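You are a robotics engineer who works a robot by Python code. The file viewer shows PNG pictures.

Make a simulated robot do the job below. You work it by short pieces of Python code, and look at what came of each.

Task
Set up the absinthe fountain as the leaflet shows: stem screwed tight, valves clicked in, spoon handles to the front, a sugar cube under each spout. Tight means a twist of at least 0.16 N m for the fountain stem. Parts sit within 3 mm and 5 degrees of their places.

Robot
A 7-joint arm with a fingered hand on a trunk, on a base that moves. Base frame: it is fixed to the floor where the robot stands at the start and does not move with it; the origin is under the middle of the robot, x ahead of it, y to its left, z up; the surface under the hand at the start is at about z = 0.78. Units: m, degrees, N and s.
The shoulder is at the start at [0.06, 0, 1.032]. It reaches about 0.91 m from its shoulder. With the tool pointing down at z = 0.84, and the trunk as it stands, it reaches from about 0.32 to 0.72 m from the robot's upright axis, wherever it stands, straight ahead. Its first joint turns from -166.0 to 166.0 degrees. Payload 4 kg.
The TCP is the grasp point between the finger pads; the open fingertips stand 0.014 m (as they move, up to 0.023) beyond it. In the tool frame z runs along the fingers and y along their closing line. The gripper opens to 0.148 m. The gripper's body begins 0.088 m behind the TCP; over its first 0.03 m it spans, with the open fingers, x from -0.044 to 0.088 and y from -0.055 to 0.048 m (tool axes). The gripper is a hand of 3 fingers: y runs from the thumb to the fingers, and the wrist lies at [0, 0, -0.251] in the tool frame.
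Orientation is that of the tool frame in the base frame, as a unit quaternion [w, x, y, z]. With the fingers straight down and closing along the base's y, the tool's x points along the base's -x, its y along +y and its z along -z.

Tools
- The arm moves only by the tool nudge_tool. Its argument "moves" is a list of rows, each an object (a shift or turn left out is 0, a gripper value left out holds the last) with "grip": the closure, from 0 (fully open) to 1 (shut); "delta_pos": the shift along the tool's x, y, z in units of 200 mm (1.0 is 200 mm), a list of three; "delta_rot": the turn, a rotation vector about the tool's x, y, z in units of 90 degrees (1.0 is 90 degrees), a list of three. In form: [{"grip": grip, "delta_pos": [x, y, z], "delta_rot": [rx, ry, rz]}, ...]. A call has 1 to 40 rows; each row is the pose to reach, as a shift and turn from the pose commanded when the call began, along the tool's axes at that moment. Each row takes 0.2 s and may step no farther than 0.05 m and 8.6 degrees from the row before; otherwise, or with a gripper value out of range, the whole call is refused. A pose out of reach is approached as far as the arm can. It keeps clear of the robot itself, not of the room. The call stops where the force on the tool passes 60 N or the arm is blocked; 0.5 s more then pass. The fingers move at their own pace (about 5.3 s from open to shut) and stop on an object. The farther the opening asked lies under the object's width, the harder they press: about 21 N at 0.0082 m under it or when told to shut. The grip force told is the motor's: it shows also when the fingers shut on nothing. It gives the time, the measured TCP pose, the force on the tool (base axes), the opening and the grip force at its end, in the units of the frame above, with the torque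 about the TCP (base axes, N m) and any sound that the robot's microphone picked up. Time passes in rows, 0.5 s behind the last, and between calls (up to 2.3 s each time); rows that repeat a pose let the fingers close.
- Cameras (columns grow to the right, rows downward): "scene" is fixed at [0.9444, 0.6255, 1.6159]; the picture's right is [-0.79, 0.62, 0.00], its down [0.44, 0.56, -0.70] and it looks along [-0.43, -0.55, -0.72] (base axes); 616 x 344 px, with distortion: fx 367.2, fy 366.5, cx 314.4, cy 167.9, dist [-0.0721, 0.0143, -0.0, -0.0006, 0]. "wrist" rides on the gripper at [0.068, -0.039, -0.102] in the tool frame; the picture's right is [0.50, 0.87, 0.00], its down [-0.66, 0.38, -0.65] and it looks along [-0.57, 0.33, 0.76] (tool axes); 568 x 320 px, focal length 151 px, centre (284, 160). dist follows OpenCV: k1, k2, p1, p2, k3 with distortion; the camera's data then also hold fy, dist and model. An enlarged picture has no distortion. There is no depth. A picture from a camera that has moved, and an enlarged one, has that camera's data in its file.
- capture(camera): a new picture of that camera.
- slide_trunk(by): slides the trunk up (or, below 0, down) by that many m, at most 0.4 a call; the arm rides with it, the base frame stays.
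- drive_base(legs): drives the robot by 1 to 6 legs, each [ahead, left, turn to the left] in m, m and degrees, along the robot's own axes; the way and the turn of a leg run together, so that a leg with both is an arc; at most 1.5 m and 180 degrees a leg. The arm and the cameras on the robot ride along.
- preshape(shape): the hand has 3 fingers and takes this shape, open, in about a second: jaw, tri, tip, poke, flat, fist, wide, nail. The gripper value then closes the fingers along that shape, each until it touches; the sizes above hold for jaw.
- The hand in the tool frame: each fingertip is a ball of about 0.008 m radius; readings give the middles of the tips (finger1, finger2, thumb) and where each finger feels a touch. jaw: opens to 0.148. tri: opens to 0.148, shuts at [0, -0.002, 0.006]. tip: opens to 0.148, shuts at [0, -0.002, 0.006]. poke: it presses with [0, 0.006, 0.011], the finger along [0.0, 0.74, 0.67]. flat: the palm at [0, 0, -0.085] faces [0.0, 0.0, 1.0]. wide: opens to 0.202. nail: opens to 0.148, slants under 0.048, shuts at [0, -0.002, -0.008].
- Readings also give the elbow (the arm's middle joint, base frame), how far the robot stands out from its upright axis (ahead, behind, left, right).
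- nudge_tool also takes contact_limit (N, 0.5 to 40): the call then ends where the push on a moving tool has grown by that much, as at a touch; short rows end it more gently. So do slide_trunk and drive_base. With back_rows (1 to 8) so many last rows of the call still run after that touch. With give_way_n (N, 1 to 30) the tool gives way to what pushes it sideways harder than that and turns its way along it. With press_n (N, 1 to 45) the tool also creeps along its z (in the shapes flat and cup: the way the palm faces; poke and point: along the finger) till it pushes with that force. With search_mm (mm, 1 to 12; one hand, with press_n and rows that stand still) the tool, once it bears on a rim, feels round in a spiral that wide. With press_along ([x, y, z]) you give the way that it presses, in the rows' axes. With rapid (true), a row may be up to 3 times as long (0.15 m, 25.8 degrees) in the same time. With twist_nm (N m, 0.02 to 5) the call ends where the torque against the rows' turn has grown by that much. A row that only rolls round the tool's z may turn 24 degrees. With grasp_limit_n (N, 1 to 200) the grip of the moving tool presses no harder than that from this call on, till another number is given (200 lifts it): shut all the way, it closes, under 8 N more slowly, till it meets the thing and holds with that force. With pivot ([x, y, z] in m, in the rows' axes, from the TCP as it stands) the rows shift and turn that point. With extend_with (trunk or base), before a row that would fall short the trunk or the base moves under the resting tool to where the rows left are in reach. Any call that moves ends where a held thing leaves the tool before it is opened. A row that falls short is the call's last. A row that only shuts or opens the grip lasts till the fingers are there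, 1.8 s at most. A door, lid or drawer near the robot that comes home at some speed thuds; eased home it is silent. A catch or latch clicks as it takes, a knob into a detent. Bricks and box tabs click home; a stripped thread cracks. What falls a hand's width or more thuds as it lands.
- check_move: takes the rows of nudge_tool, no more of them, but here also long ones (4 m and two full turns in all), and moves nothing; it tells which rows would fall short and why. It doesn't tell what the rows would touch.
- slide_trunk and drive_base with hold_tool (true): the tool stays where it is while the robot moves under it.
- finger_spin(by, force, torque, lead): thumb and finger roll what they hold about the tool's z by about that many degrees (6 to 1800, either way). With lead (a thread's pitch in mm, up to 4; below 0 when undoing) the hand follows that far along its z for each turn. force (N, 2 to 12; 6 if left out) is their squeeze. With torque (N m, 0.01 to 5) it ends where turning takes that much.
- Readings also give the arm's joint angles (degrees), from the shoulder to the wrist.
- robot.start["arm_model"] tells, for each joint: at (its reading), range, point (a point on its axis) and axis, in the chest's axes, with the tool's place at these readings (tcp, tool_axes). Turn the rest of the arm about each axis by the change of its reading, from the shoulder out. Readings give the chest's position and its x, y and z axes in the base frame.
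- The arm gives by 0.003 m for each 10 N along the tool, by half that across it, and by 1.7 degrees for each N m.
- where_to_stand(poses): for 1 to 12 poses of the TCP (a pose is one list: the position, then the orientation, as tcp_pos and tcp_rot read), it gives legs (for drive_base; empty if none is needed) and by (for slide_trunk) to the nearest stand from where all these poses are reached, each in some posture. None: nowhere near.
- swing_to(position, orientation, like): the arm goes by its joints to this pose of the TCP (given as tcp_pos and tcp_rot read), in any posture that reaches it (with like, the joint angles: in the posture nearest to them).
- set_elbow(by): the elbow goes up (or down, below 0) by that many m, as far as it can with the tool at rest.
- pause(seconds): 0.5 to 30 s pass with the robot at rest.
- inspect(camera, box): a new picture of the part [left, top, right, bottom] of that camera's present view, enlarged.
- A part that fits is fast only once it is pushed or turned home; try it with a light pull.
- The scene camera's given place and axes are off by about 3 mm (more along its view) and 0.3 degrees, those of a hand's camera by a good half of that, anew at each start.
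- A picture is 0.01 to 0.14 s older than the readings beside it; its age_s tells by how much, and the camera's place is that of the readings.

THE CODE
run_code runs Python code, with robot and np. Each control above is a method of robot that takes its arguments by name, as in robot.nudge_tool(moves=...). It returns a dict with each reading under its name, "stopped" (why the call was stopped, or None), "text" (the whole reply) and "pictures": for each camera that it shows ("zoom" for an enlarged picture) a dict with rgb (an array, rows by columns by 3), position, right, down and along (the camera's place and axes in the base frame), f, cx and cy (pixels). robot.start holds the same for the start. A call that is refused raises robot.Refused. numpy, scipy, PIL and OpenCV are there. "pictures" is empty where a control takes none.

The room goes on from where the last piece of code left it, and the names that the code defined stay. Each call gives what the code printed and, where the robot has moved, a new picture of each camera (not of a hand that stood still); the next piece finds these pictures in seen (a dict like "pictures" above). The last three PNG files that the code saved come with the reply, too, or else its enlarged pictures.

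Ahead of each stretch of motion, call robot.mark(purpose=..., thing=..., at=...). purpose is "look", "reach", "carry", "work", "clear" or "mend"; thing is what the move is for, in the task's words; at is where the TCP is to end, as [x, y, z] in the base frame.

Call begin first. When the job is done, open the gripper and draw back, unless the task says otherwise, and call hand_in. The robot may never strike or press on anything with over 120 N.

Request:
begin()

```text
The code runs in /workdir/runs/start0.
time_s: 0.0
tcp_pos: [0.2374, -0.2192, 1.0399]
tcp_rot: [0.0, 0.0, 1.0, -0.001]
force: [-0.2, 0.8, 0.2]
torque: [-0.01, -0.05, -0.01]
grip_width: 0.1477
grip_force: 0.1
shape: jaw
fingertips: [[0.0711, 0.0415, 0.0064], [-0.0709, 0.041, 0.0066], [-0.0006, -0.0817, 0.0065]]
joint angles: [11.9, -14.5, -32.7, 122.2, -8.3, 70.3, -131.0]
elbow: [0.0028, -0.0068, 1.366]
trunk travel left (down, up): [-0.467, 0.123]
robot x, y, heading: [0.0, -0.0005, -0.1]
stands out: [0.321, 0.285, 0.332, 0.31]
chest position: [-0.0002, -0.0001, 1.0325]
chest axes: [[1.0, 0.0, 0.0], [0.0, 1.0, 0.0], [0.0, 0.0, 1.0]]
at 0 s; pictures: scene, wrist
```

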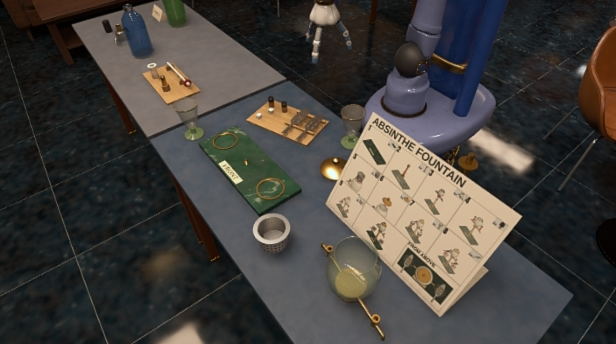

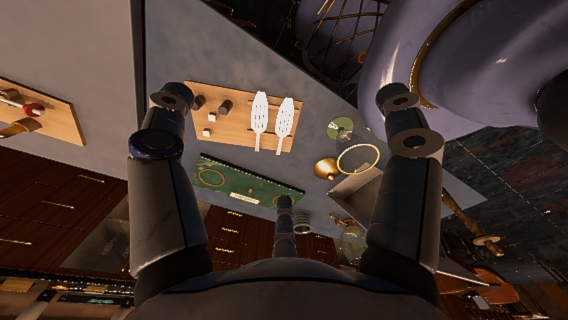

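```python
from PIL import Image
import json
print({k:(v if k not in('pictures',) else None) for k,v in robot.start.items()})
def zoom(cam, box, name):
    r = robot.inspect(camera=cam, box=box)
    p = r['pictures']['zoom']
    Image.fromarray(p['rgb']).save(name)
    print(name, p['rgb'].shape, {k:v for k,v in p.items() if k!='rgb'})
    return p
z1=zoom('scene',[320,105,530,320],'z1.png')
z2=zoom('scene',[340,120,440,200],'z2.png')
z3=zoom('scene',[410,160,510,250],'z3.png')
```

```text
{'stopped': None, 'text': 'time_s: 0.0\ntcp_pos: [0.2374, -0.2192, 1.0399]\ntcp_rot: [0.0, 0.0, 1.0, -0.001]\nforce: [-0.2, 0.8, 0.2]\ntorque: [-0.01, -0.05, -0.01]\ngrip_width: 0.1477\ngrip_force: 0.1\nshape: jaw\nfingertips: [[0.0711, 0.0415, 0.0064], [-0.0709, 0.041, 0.0066], [-0.0006, -0.0817, 0.0065]]\njoint angles: [11.9, -14.5, -32.7, 122.2, -8.3, 70.3, -131.0]\nelbow: [0.0028, -0.0068, 1.366]\ntrunk travel left (down, up): [-0.467, 0.123]\nrobot x, y, heading: [0.0, -0.0005, -0.1]\nstands out: [0.321, 0.285, 0.332, 0.31]\nchest position: [-0.0002, -0.0001, 1.0325]\nchest axes: [[1.0, 0.0, 0.0], [0.0, 1.0, 0.0], [0.0, 0.0, 1.0]]', 'time_s': 0.0, 'tcp_pos': [0.2374, -0.2192, 1.0399], 'tcp_rot': [0.0, 0.0, 1.0, -0.001], 'force': [-0.2, 0.8, 0.2], 'torque': [-0.01, -0.05, -0.01], 'grip_width': 0.1477, 'grip_force': 0.1, 'shape': 'jaw', 'fingertips': [[0.0711, 0.0415, 0.0064], [-0.0709, 0.041, 0.0066], [-0.0006, -0.0817, 0.0065]], 'joint angles': [11.9, -14.5, -32.7, 122.2, -8.3, 70.3, -131.0], 'elbow': [0.0028, -0.0068, 1.366], 'trunk travel left (down, up)': [-0.467, 0.123], 'robot x, y, heading': [0.0, -0.0005, -0.1], 'stands out': [0.321, 0.285, 0.332, 0.31], 'chest position': [-0.0002, -0.0001, 1.0325], 'chest axes': [[1.0, 0.0, 0.0], [0.0, 1.0, 0.0], [0.0, 0.0, 1.0]], 'pictures':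 None, 'arm_model': {'at': [11.93, -14.51, -32.7, 122.16, -8.26, 70.32, -130.99], 'range': [[-164.0, 164.0], [-84.0, 118.0], [-147.0, 147.0], [2.0, 147.0], [-164.0, 164.0], [-115.0, 115.0], [-172.0, 172.0]], 'point': [[0.06, 0.0, -0.1617], [0.06, 0.0, 0.0002], [0.0353, 0.0052, 0.098], [0.0026, -0.008, 0.3338], [0.0819, -0.0839, 0.3329], [0.2382, -0.2197, 0.2589], [0.2382, -0.2197, 0.1889]], 'axis': [[0.0, 0.0, -1.0], [0.2067, 0.9784, 0.0], [-0.2451, 0.0518, 0.9681], [0.6856, 0.7153, 0.1353], [0.7108, -0.6176, -0.3368], [0.6559, 0.7549, 0.0], [-0.0001, 0.0001, -1.0]], 'slides': [False, False, False, False, False, False, False], 'tcp': [0.2381, -0.2197, 0.0082], 'tool_axes': [[-1.0, 0.0, 0.0001], [0.0, 1.0, 0.0001], [-0.0001, 0.0001, -1.0]]}}
z1.png (346, 616, 3) {'position': array([0.9444, 0.6255, 1.6159]), 'right': array([-0.7854,  0.619 ,  0.    ]), 'down': array([ 0.4441,  0.5635, -0.6966]), 'along': array([-0.4312, -0.5471, -0.7175]), 'f': 570.8, 'cx': 129.5, 'cy': 100.6, 'age_s': 0.04}
z2.png (346, 616, 3) {'position': array([0.9444, 0.6255, 1.6159]), 'right': array([-0.7854,  0.619 ,  0.    ]), 'down': array([ 0.4441,  0.5635, -0.6966]), 'along': array([-0.4312, -0.5471, -0.7175]), 'f': 1572.2, 'cx': -18.5, 'cy': 207.6, 'age_s': 0.04}
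z3.png (346, 616, 3) {'position': array([0.9444, 0.6255, 1.6159]), 'right': array([-0.7854,  0.619 ,  0.    ]), 'down': array([ 0.4441,  0.5635, -0.6966]), 'along': array([-0.4312, -0.5471, -0.7175]), 'f': 1377.7, 'cx': -248.6, 'cy': 30.2, 'age_s': 0.04}
at 0 s; pictures: z1.png, z2.png, z3.png
```

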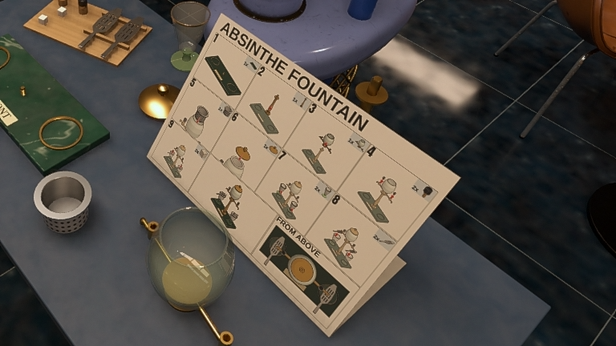

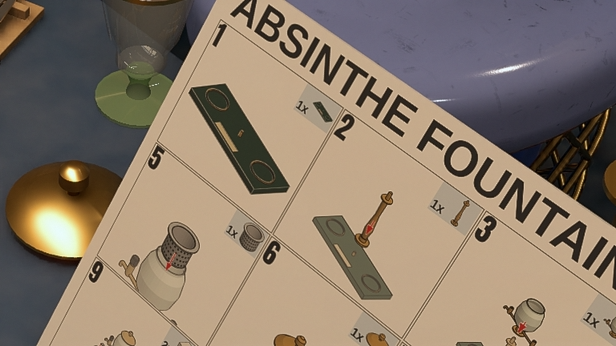

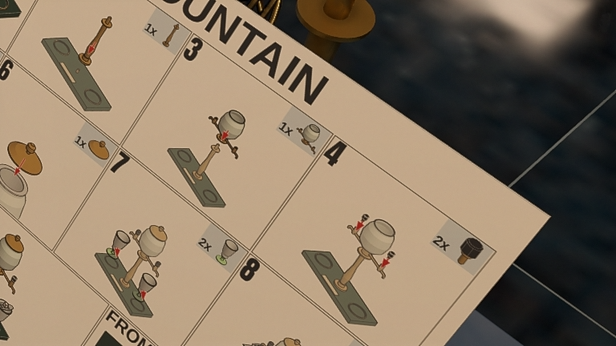

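```python
import cv2
def insp(cam, box):
    return robot.inspect(camera=cam, box=[float(b) for b in box])['pictures']['zoom']
S=6.0
F0=367.2
def mosaic(box, S=6.0, cam='scene'):
    # virtual undistorted camera with f=F0*S ; 
    l,t,r,b=box
    W=int((r-l)*S); H=int((b-t)*S)
    f=F0*S; cx=(314.4-l)*S; cy=(167.9-t)*S
    acc=np.zeros((H,W,3),np.float32); wt=np.zeros((H,W,1),np.float32)
    tw,th=100,56
    xs=np.arange(max(l-8,0),min(r+8,616),tw-10); ys=np.arange(max(t-8,0),min(b+8,344),th-8)
    for x in xs:
        for y in ys:
            x=min(x,616-tw); y=min(y,344-th)
            p=insp(cam,[x,y,x+tw,y+th])
            k=f/p['f']
            M=np.array([[k,0,cx-k*p['cx']],[0,k,cy-k*p['cy']]])
            im=p['rgb'].astype(np.float32)
            acc+=cv2.warpAffine(im,M,(W,H))
            wt+=cv2.warpAffine(np.ones(im.shape[:2],np.float32),M,(W,H))[...,None]
    out=(acc/np.maximum(wt,1e-3)).clip(0,255).astype(np.uint8)
    return dict(rgb=out,position=p['position'],right=p['right'],down=p['down'],along=p['along'],f=f,cx=cx,cy=cy)
import io,contextlib
M0=mosaic([60,0,580,344])
Image.fromarray(M0['rgb']).save('M0.png')
print(M0['rgb'].shape, M0['cx'],M0['cy'])
```

```text
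(2064, 3120, 3) 1526.3999999999999 1007.4000000000001
at 0 s; pictures: none, as the robot has not moved
```

View /workdir/runs/start0/M0.png

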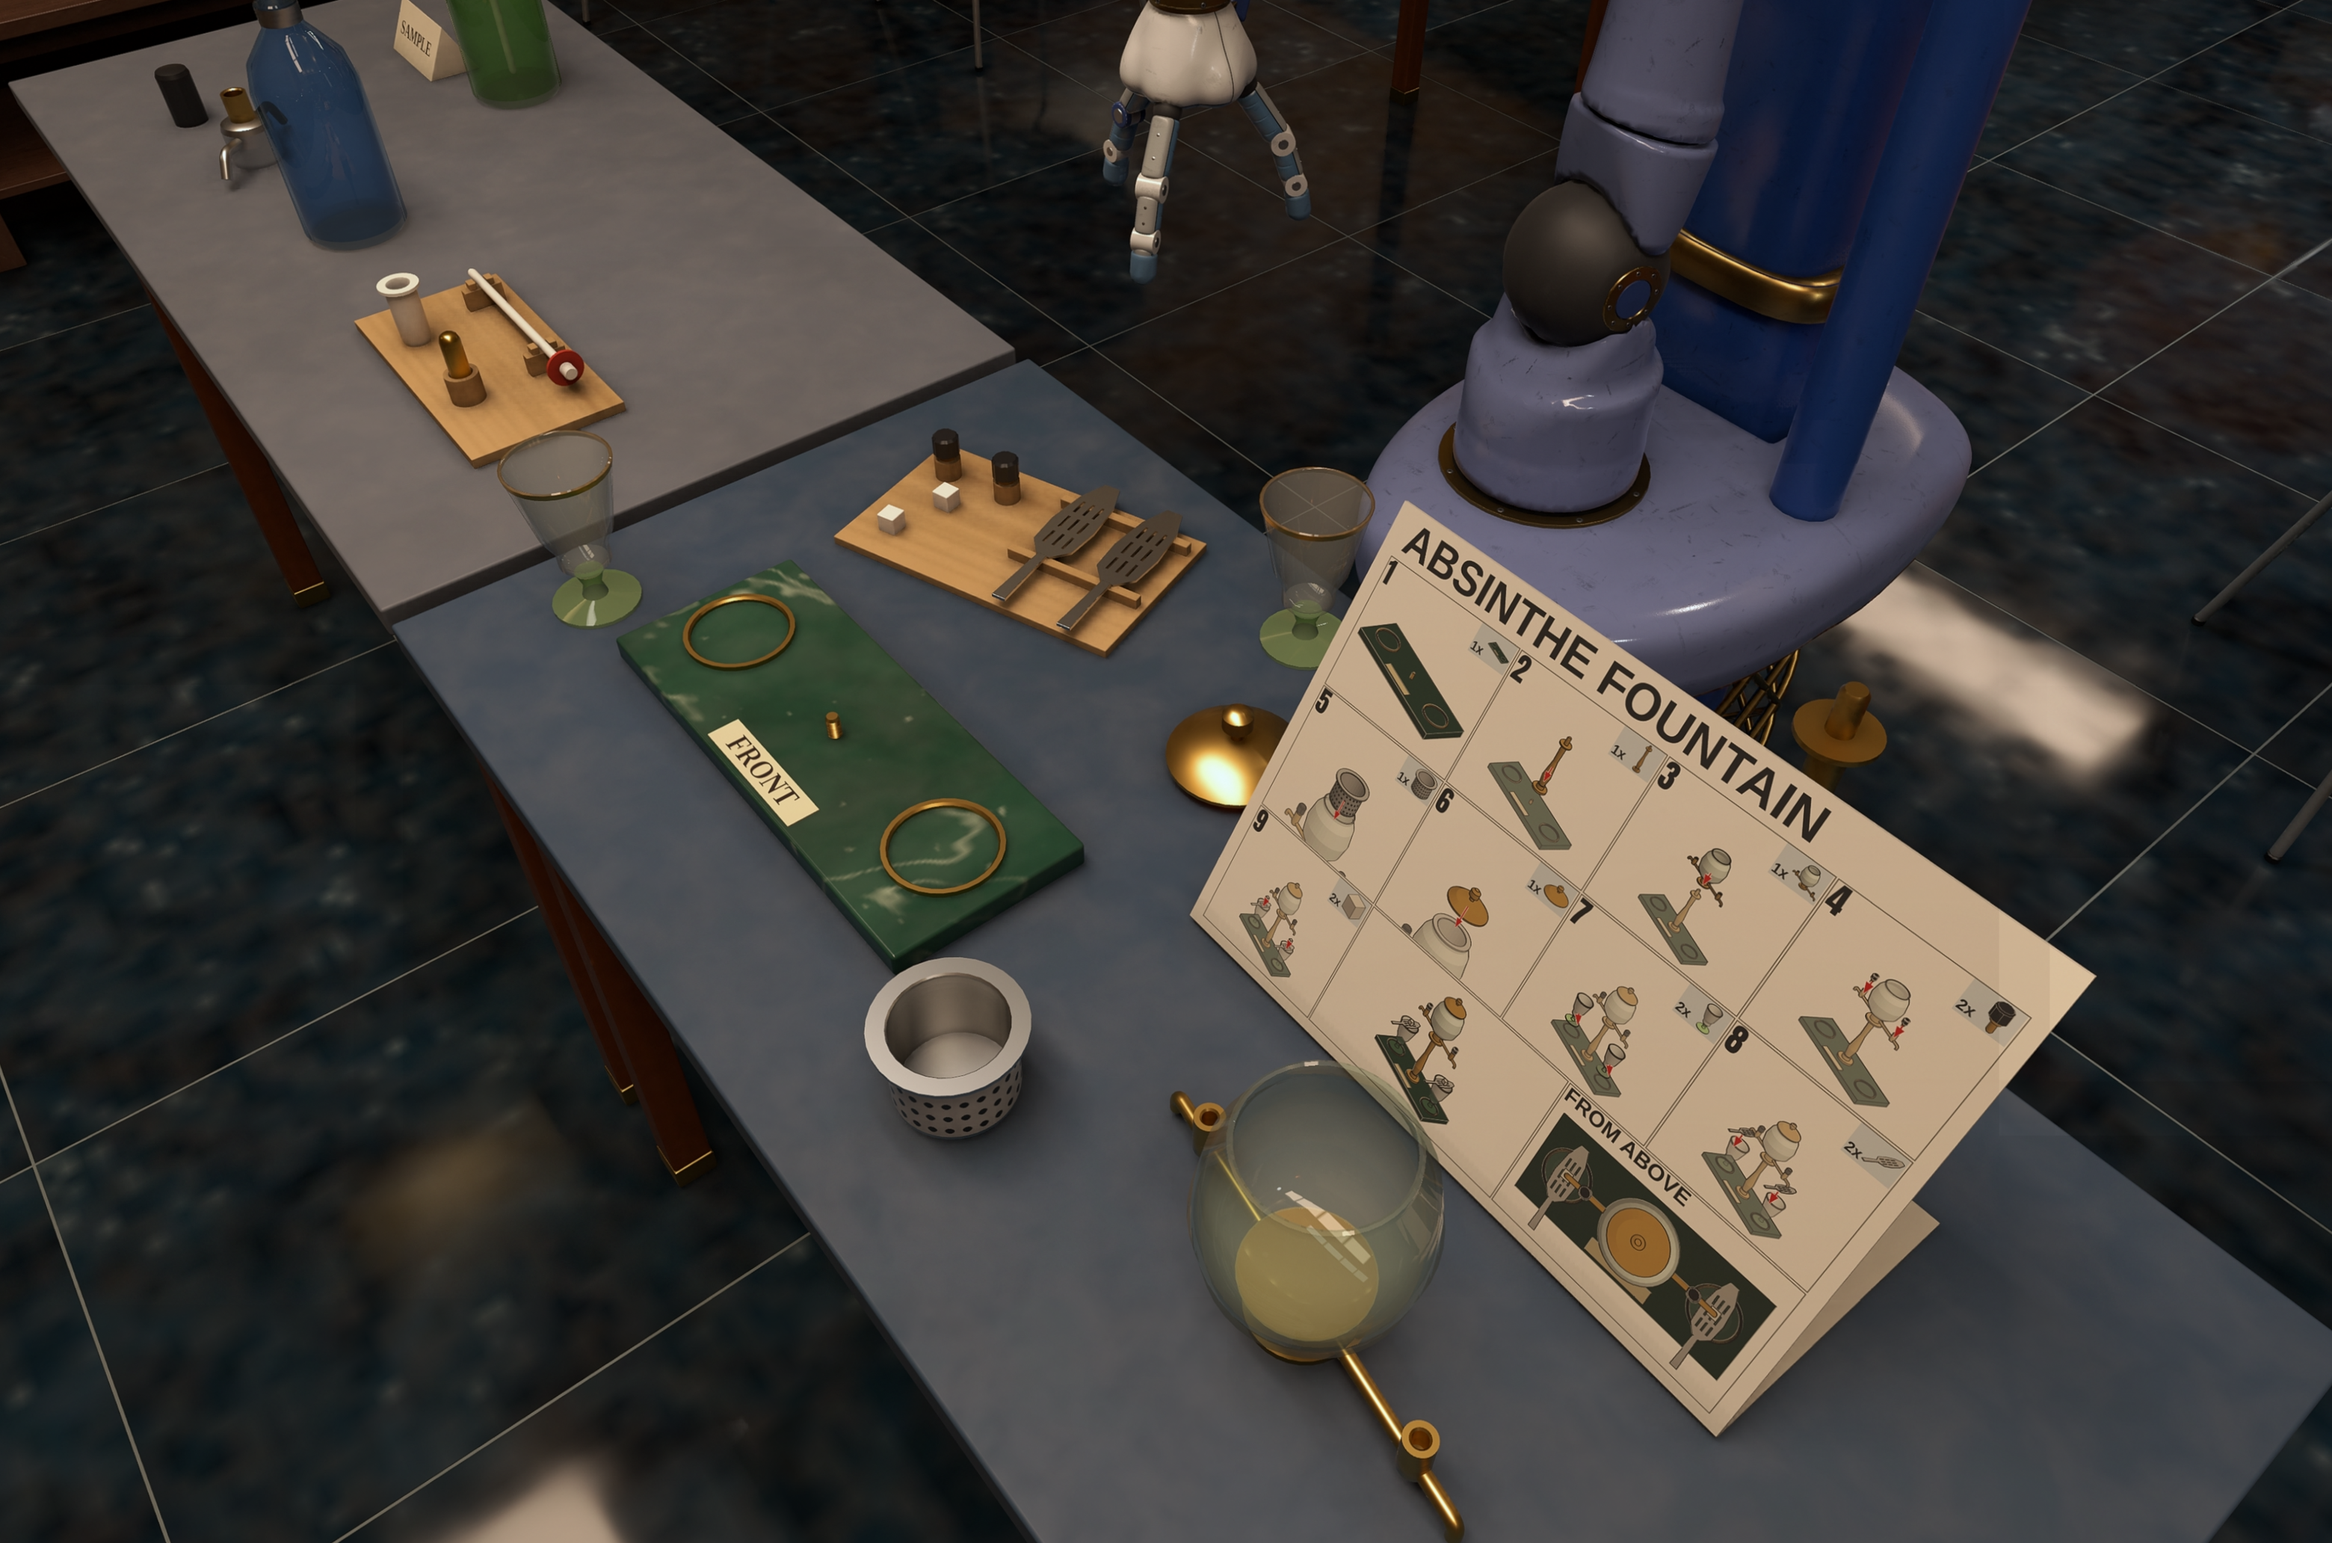

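```python
k=3120/2370
src=np.float32([[1428,508],[2130,992],[1745,1460],[1210,931]])*k
H=cv2.getPerspectiveTransform(src,np.float32([[0,0],[2000,0],[2000,1500],[0,1500]]))
L=cv2.warpPerspective(M0['rgb'],H,(2000,1500),flags=cv2.INTER_CUBIC)
Image.fromarray(L).save('leaf.png')
```

```text
at 0 s; pictures: leaf.png
```

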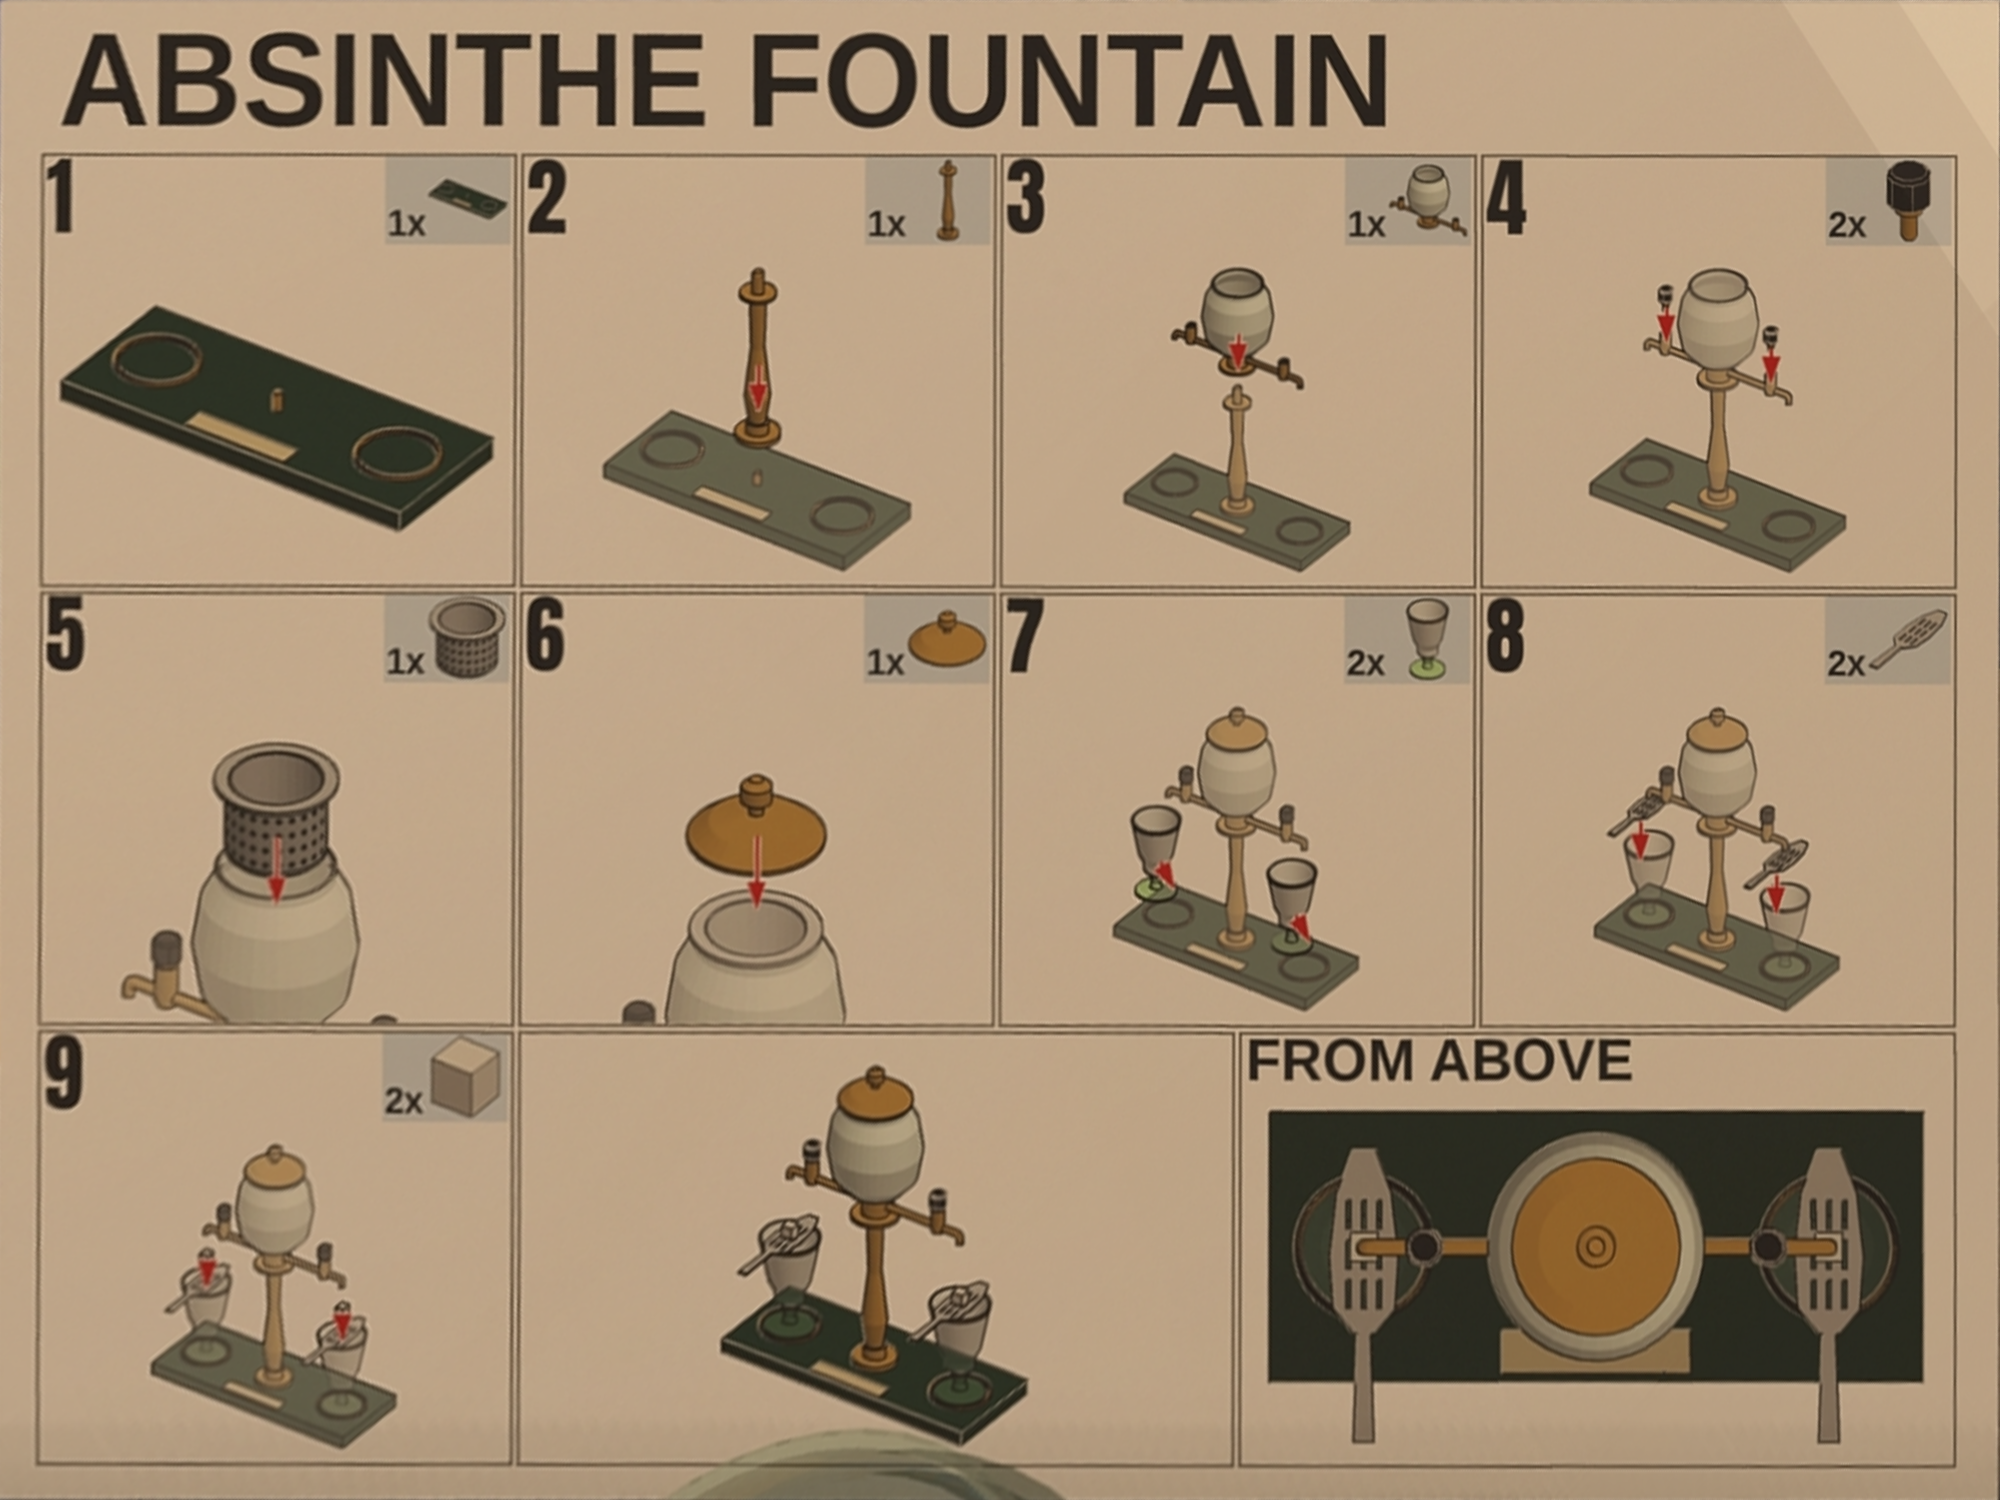

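View /workdir/runs/start0/leaf.png

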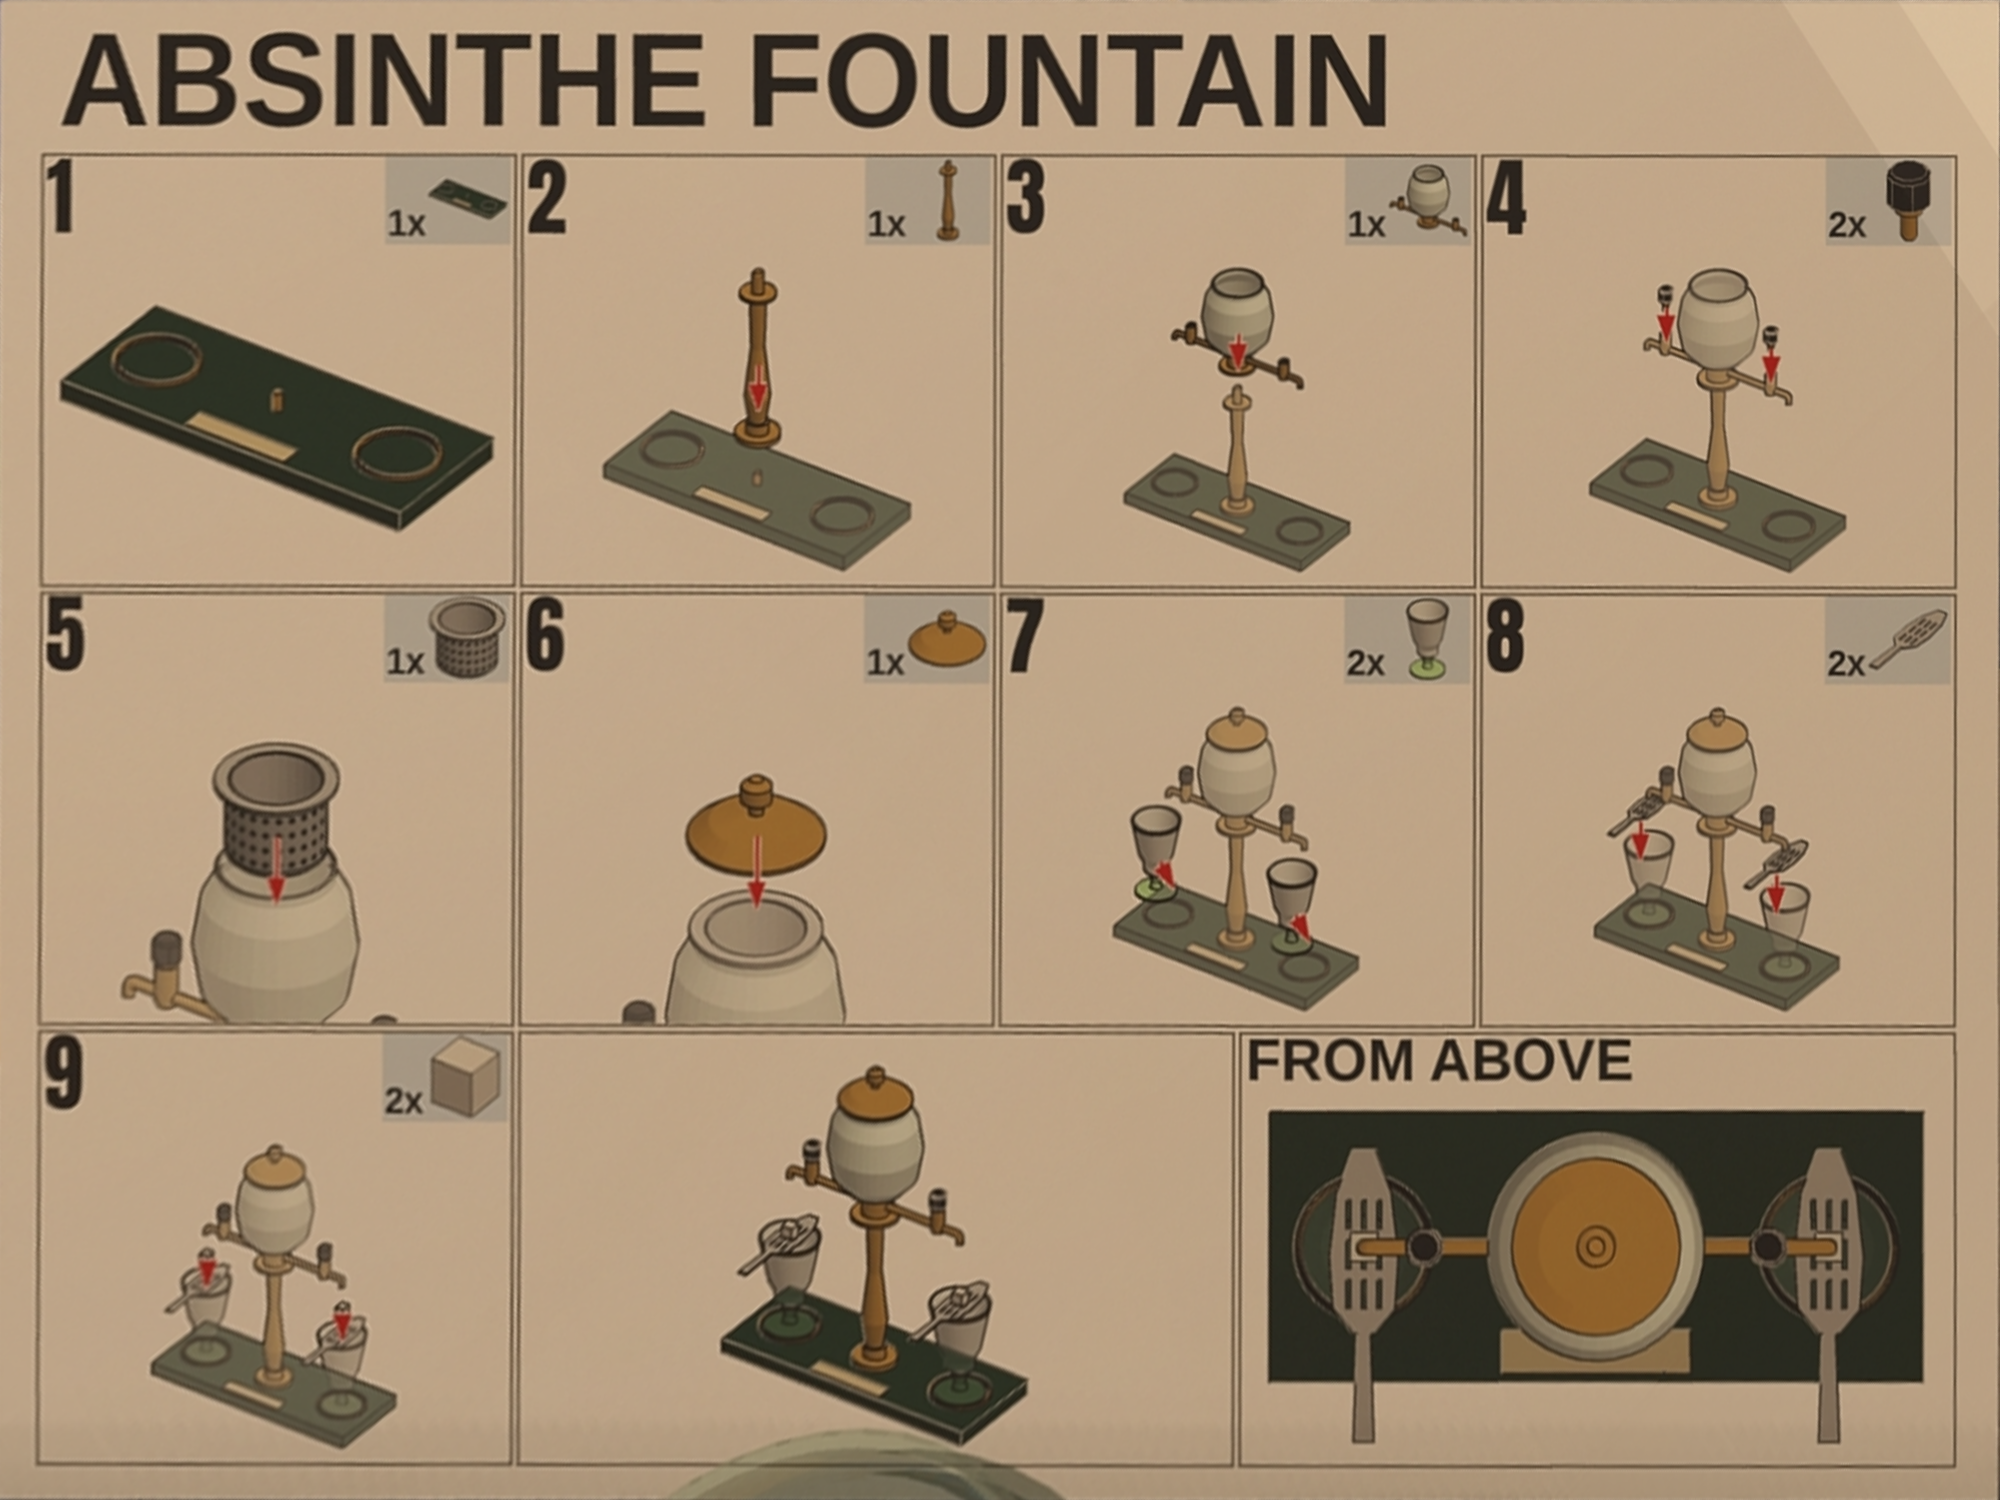

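```python
np.set_printoptions(precision=4,suppress=True,linewidth=150)
from scipy.spatial.transform import Rotation as Rot
from scipy.optimize import least_squares
def ray(p,u,v):
    d=np.array(p['right'])*(u-p['cx'])/p['f']+np.array(p['down'])*(v-p['cy'])/p['f']+np.array(p['along'])
    return np.array(p['position'],float), d/np.linalg.norm(d)
def onz(p,u,v,z):
    o,d=ray(p,u,v); return o+d*(z-o[2])/d[2]
def proj(p,X):
    X=np.asarray(X,float)-np.array(p['position'])
    zc=X@np.array(p['along'])
    return np.stack([p['cx']+p['f']*(X@np.array(p['right']))/zc, p['cy']+p['f']*(X@np.array(p['down']))/zc],-1)
def tri(*obs):
    A=np.zeros((3,3));b=np.zeros(3);rs=[]
    for p,u,v in obs:
        o,d=ray(p,u,v);P=np.eye(3)-np.outer(d,d);A+=P;b+=P@o;rs.append((o,P))
    X=np.linalg.solve(A,b)
    return X,[round(float(np.linalg.norm(P@(X-o))),4) for o,P in rs]
def crop(p,box,s=1.0):
    l,t,r,b=[int(x) for x in box]
    M=np.array([[s,0,-l*s+(s-1)/2],[0,s,-t*s+(s-1)/2]],float)
    im=cv2.warpAffine(p['rgb'],M,(int((r-l)*s),int((b-t)*s)),flags=cv2.INTER_CUBIC)
    q=dict(p);q['rgb']=im;q['f']=p['f']*s;q['cx']=(p['cx']-l)*s+(s-1)/2;q['cy']=(p['cy']-t)*s+(s-1)/2
    return q
def save(p,name,grid=0,gamma=1.0,pts=None,curves=None):
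    im=p['rgb'].copy()
    if gamma!=1: im=(255*(im/255.)**gamma).astype(np.uint8)
    im=np.ascontiguousarray(im)
    if grid:
        for x in range(0,im.shape[1],grid):
            cv2.line(im,(x,0),(x,6),(255,255,0),1);cv2.putText(im,str(x),(x+2,16),0,0.38,(255,255,0),1)
            for y in range(0,im.shape[0],grid): cv2.circle(im,(x,y),1,(0,255,255),-1)
        for y in range(grid,im.shape[0],grid):
            cv2.line(im,(0,y),(6,y),(255,255,0),1);cv2.putText(im,str(y),(8,y+4),0,0.38,(255,255,0),1)
    if pts is not None:
        for X in pts:
            u,v=proj(p,X);cv2.drawMarker(im,(int(round(u)),int(round(v))),(255,0,0),cv2.MARKER_CROSS,9,1)
    if curves is not None:
        for C in curves:
            uv=proj(p,C);cv2.polylines(im,[np.round(uv*16).astype(np.int32)],False,(0,255,0),1,cv2.LINE_AA,4)
    Image.fromarray(im).save(name)
    return im
def wmosaic(box,S=4.0):
    l,t,r,b=box
    W=int((r-l)*S); H=int((b-t)*S)
    f=151*S; cx=(284-l)*S; cy=(160-t)*S
    acc=np.zeros((H,W,3),np.float32); wt=np.zeros((H,W,1),np.float32)
    tw,th=int(568/S),int(320/S)
    nx=max(1,int(np.ceil((r-l-4)/(tw-4))));ny=max(1,int(np.ceil((b-t-4)/(th-4))))
    for x in (np.linspace(l,r-tw,nx) if nx>1 else [(l+r-tw)/2]):
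        for y in (np.linspace(t,b-th,ny) if ny>1 else [(t+b-th)/2]):
            x=float(np.clip(round(x),0,568-tw));y=float(np.clip(round(y),0,320-th))
            p=insp('wrist',[x,y,x+tw,y+th])
            k=f/p['f']
            M=np.array([[k,0,cx-k*p['cx']],[0,k,cy-k*p['cy']]])
            im=p['rgb'].astype(np.float32)
            acc+=cv2.warpAffine(im,M,(W,H))
            wt+=cv2.warpAffine(np.ones(im.shape[:2],np.float32),M,(W,H))[...,None]
    out=(acc/np.maximum(wt,1e-3)).clip(0,255).astype(np.uint8)
    return dict(rgb=out,position=p['position'],right=p['right'],down=p['down'],along=p['along'],f=f,cx=cx,cy=cy)
print({k:v for k,v in robot.start['pictures']['wrist'].items() if k!='rgb'})
W0=wmosaic([160,60,520,290],5)
save(W0,'W0.png',100,0.8)
k=3120/2370
for n,(u,v,z) in dict(stud=(848,748,.795),ringR=(751,642,.797),ringL=(958,861,.797),glassR=(607,607,.783),glassL=(1325,650,.783),lid=(1253,770,.785),basket=(968,1105,.78),bowl=(1328,1325,.78),stemtop=(1885,700,.98),leafA=(1210,931,.78),leafB=(1745,1460,.78),leafC=(1970,1243,.78),tc1=(400,637,.78),tc2=(1045,365,.78),tc3=(1060,1568,.78),c1=(905,535,.79),c2=(961,510,.79)).items():
    print(n,onz(M0,u*k,v*k,z))
```

```text
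{'position': array([ 0.1706, -0.2591,  1.1443]), 'right': array([-0.5002,  0.8659,  0.0009]), 'down': array([0.6559, 0.3782, 0.6534]), 'along': array([ 0.5654,  0.3274, -0.757 ]), 'f': 151.4, 'cx': 284.0, 'cy': 160.0, 'age_s': 0.027}
stud [ 0.6097 -0.1466  0.795 ]
ringR [ 0.6098 -0.2837  0.797 ]
ringL [ 0.6079 -0.0118  0.797 ]
glassR [ 0.671  -0.4031  0.783 ]
glassL [ 0.2733 -0.0272  0.783 ]
lid [0.3972 0.0355 0.785 ]
basket [0.6999 0.1355 0.78  ]
bowl [0.6263 0.3649 0.78  ]
stemtop [0.2176 0.3485 0.98  ]
leafA [0.5077 0.1232 0.78  ]
leafB [0.5113 0.5453 0.78  ]
leafC [0.3197 0.5466 0.78  ]
tc1 [ 0.8074 -0.471   0.78  ]
tc2 [ 0.2105 -0.4733  0.78  ]
tc3 [0.8081 0.3762 0.78  ]
c1 [ 0.449  -0.3294  0.79  ]
c2 [ 0.3961 -0.329   0.79  ]
at 0 s; pictures: W0.png
```

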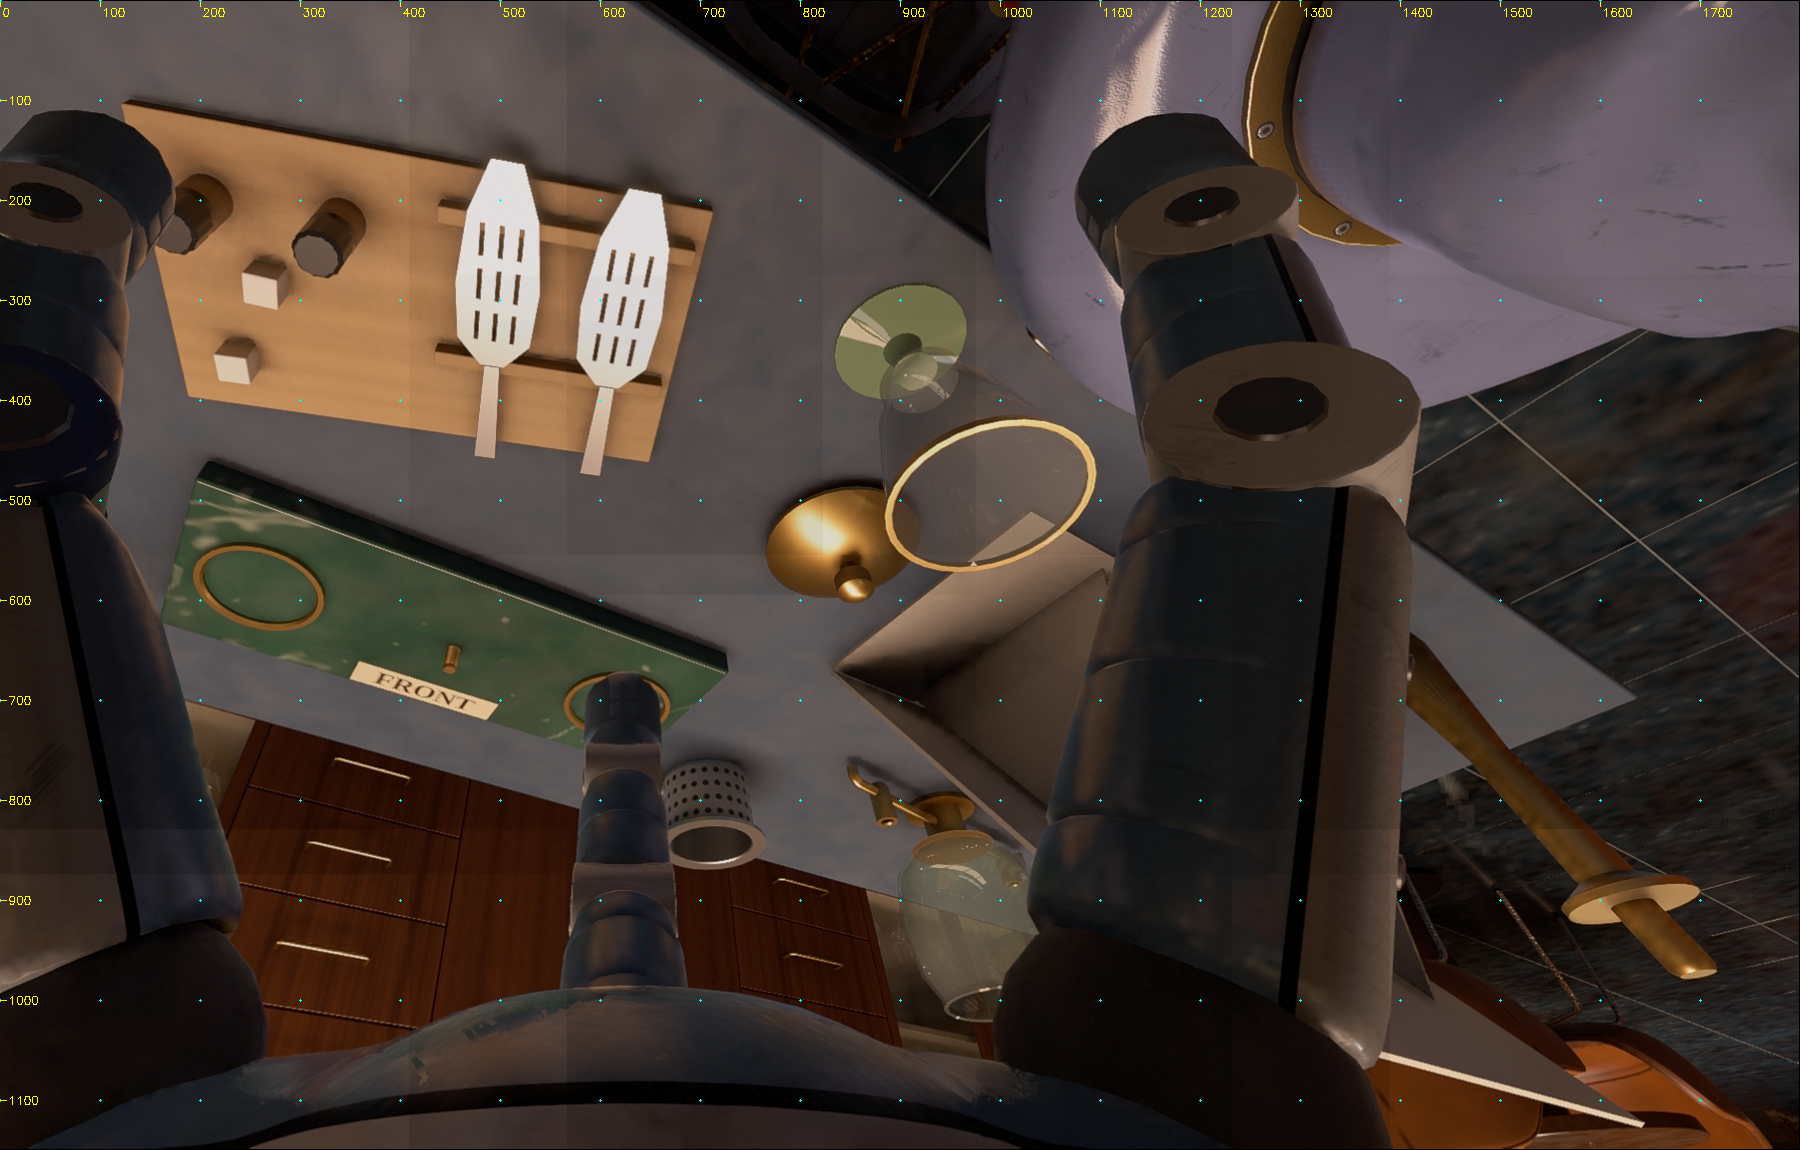

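```python
A=crop(M0,[620,540,1900,1340],1.4); save(A,'a.png',100,0.8)
B=crop(M0,[2300,860,2620,1120],2.5); save(B,'b.png',100,0.7)
```

```text
at 0 s; pictures: a.png, b.png
```

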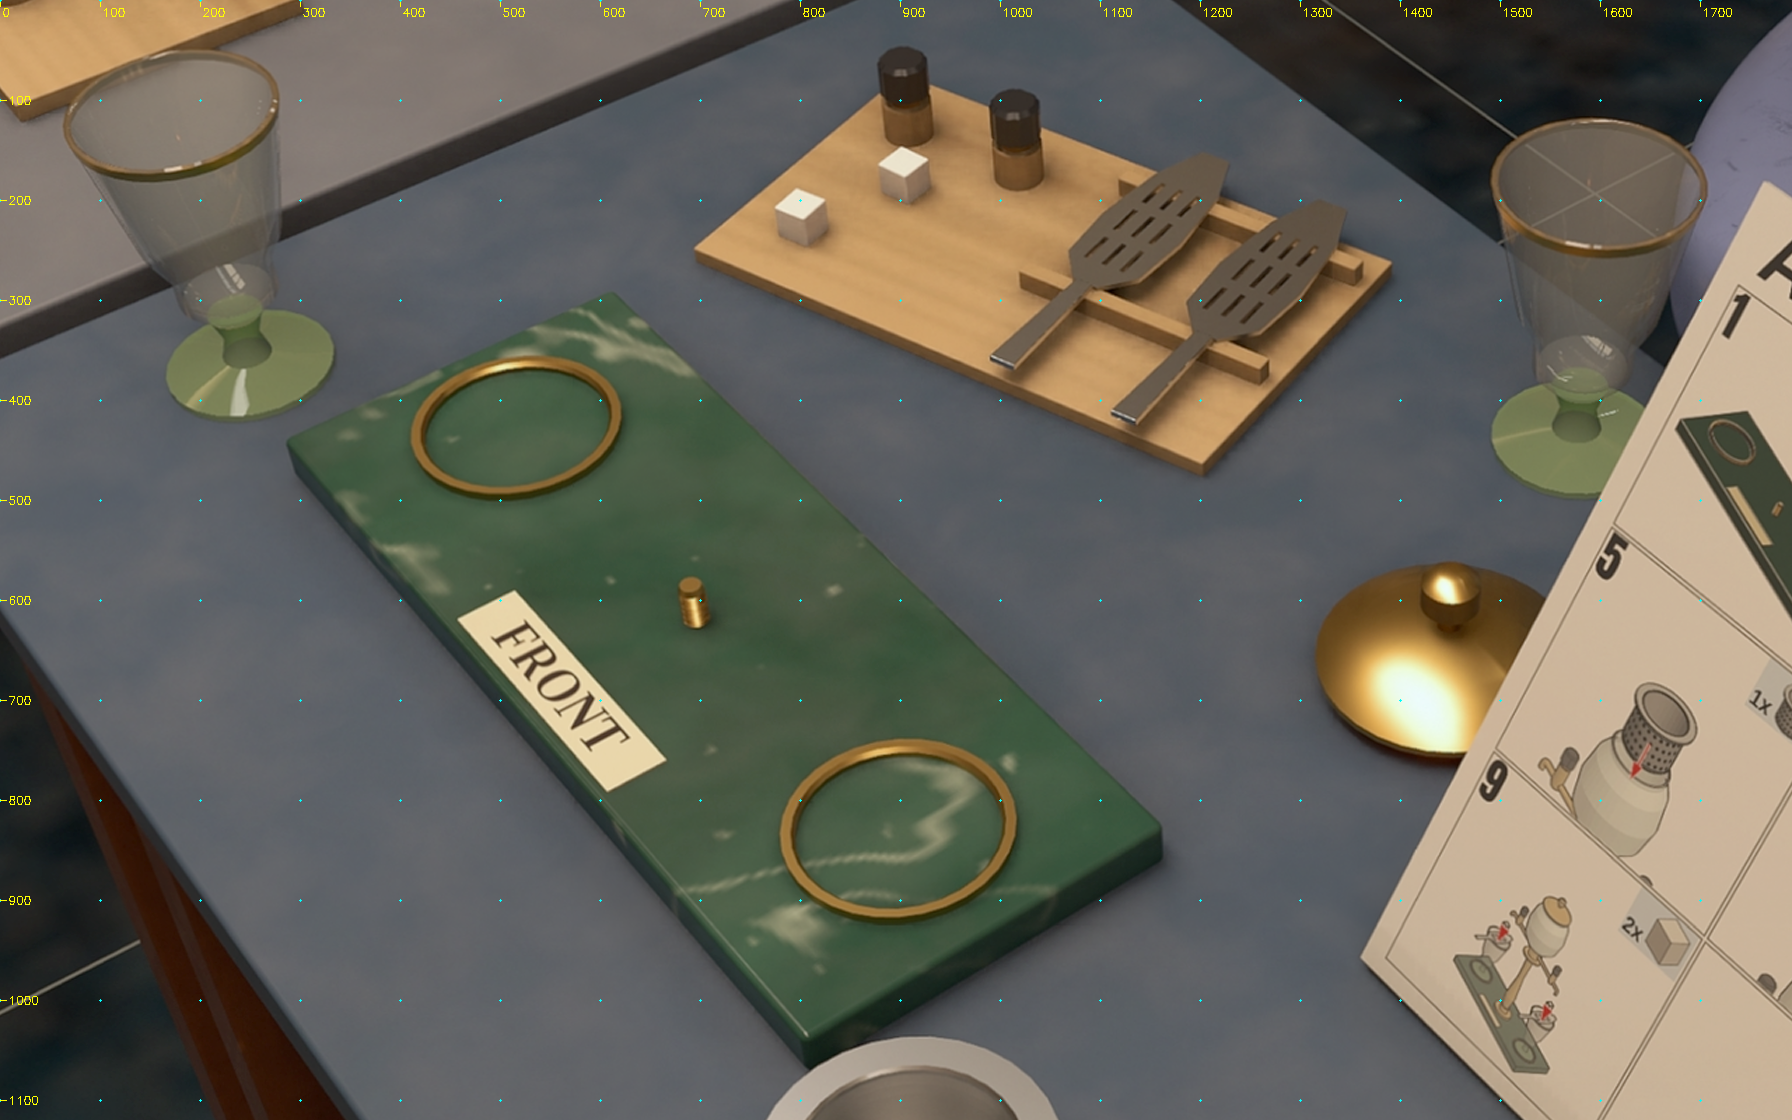

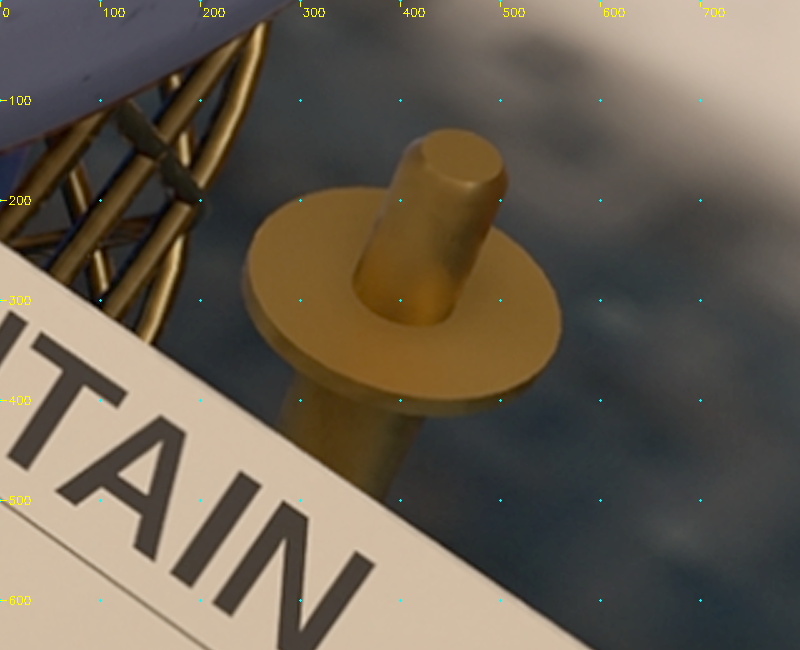

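```python
P=dict(
 studtop=((A,691,584),(W0,450,671)),
 studbot=((A,696,619),(W0,454,649)),
 lab1=((A,514,591),(W0,359,661)),
 lab2=((A,458,619),(W0,349,678)),
 lab3=((A,666,760),(W0,498,704)),
 lab4=((A,608,791),(W0,485,719)),
 ringR=((A,516,425),(W0,259,587)),
 baseC1=((A,612,292),(W0,197,478)),
 baseC2=((A,1162,825),(W0,727,672)),
 brd1=((A,695,250),(W0,189,396)),
 brd2=((A,1204,463),(W0,649,461)),
 brd3=((A,1391,263),(W0,712,211)),
 cube1=((A,801,203),(W0,233,367)),
 cube2=((A,904,161),(W0,261,290)),
 valve2=((A,1014,101),(W0,315,256)),
 sp1h=((A,1002,359),(W0,484,457)),
 sp2h=((A,1124,414),(W0,590,474)),
 sp1t=((A,1217,156),(W0,508,161)),
 sp2t=((A,1334,204),(W0,645,191)),
 rimL=((A,1599,185),(W0,990,494)),
 lidtop=((A,1450,575),(W0,855,591)),
 stemtop=((B,461,155),(W0,1697,971)),
 stemdisk=((B,405,290),(W0,1633,903)),
 leafA=((A,1361,958),(W0,833,668)),
 leafTop2=((M0,2130*k,992*k),(W0,1643,1125)),
 basket=((M0,963*k,1042*k),(W0,714,843)),
 sock1=((M0,1229*k,1134*k),(W0,887,822)),
 sock2=((M0,1443*k,1462*k),(W0,1016,884)),
)
T={}
for n,o in P.items():
    T[n],e=tri(*o);print(n,T[n],e)
```

```text
studtop [ 0.6107 -0.1425  0.8195] [0.0005, 0.0005]
studbot [ 0.6108 -0.1432  0.8005] [0.0002, 0.0002]
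lab1 [ 0.6572 -0.1983  0.8012] [0.0007, 0.0007]
lab2 [ 0.6808 -0.1984  0.8013] [0.001, 0.001]
lab3 [ 0.6563 -0.0878  0.8015] [0.0004, 0.0004]
lab4 [ 0.68   -0.0882  0.8014] [0.0008, 0.0008]
ringR [ 0.6114 -0.2802  0.8021] [0.0006, 0.0006]
baseC1 [ 0.538  -0.3337  0.7985] [0.0006, 0.0006]
baseC2 [0.5351 0.045  0.7998] [0.0004, 0.0004]
brd1 [ 0.4902 -0.3505  0.7871] [0.0011, 0.0011]
brd2 [ 0.4014 -0.1054  0.788 ] [0.0, 0.0]
brd3 [ 0.2608 -0.1571  0.787 ] [0.0004, 0.0004]
cube1 [ 0.4466 -0.3305  0.803 ] [0.0003, 0.0003]
cube2 [ 0.3957 -0.3276  0.8033] [0.0003, 0.0003]
valve2 [ 0.3515 -0.3057  0.8279] [0.0008, 0.0008]
sp1h [ 0.4369 -0.1942  0.8016] [0.0004, 0.0004]
sp2h [ 0.4179 -0.136   0.8017] [0.0001, 0.0001]
sp1t [ 0.2838 -0.2496  0.7998] [0.0, 0.0]
sp2t [ 0.265  -0.1914  0.7998] [0.0001, 0.0001]
rimL [ 0.269  -0.0291  0.909 ] [0.0016, 0.0016]
lidtop [0.3962 0.0368 0.8317] [0.0004, 0.0004]
stemtop [0.2626 0.3674 1.0219] [0.0015, 0.0015]
stemdisk [0.2624 0.3677 0.9922] [0.0016, 0.0016]
leafA [0.5081 0.126  0.7841] [0.002, 0.002]
leafTop2 [0.3634 0.5475 1.0475] [0.0017, 0.0017]
basket [0.697  0.138  0.8429] [0.0015, 0.0015]
sock1 [0.613  0.2665 0.8281] [0.0005, 0.0005]
sock2 [0.646  0.4644 0.8283] [0.0021, 0.0021]
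at 0 s; pictures: none, as the robot has not moved
```

```python
C=crop(M0,[1100,1240,2050,2064],1.4); save(C,'c.png',100,0.8)
D=crop(M0,[1420,0,1820,400],2); 
E=crop(W0,[640,740,1060,1040],2.66)
save(D,'d.png',100,0.7); save(E,'e.png',100,0.8)
```

```text
at 0 s; pictures: c.png, d.png, e.png
```

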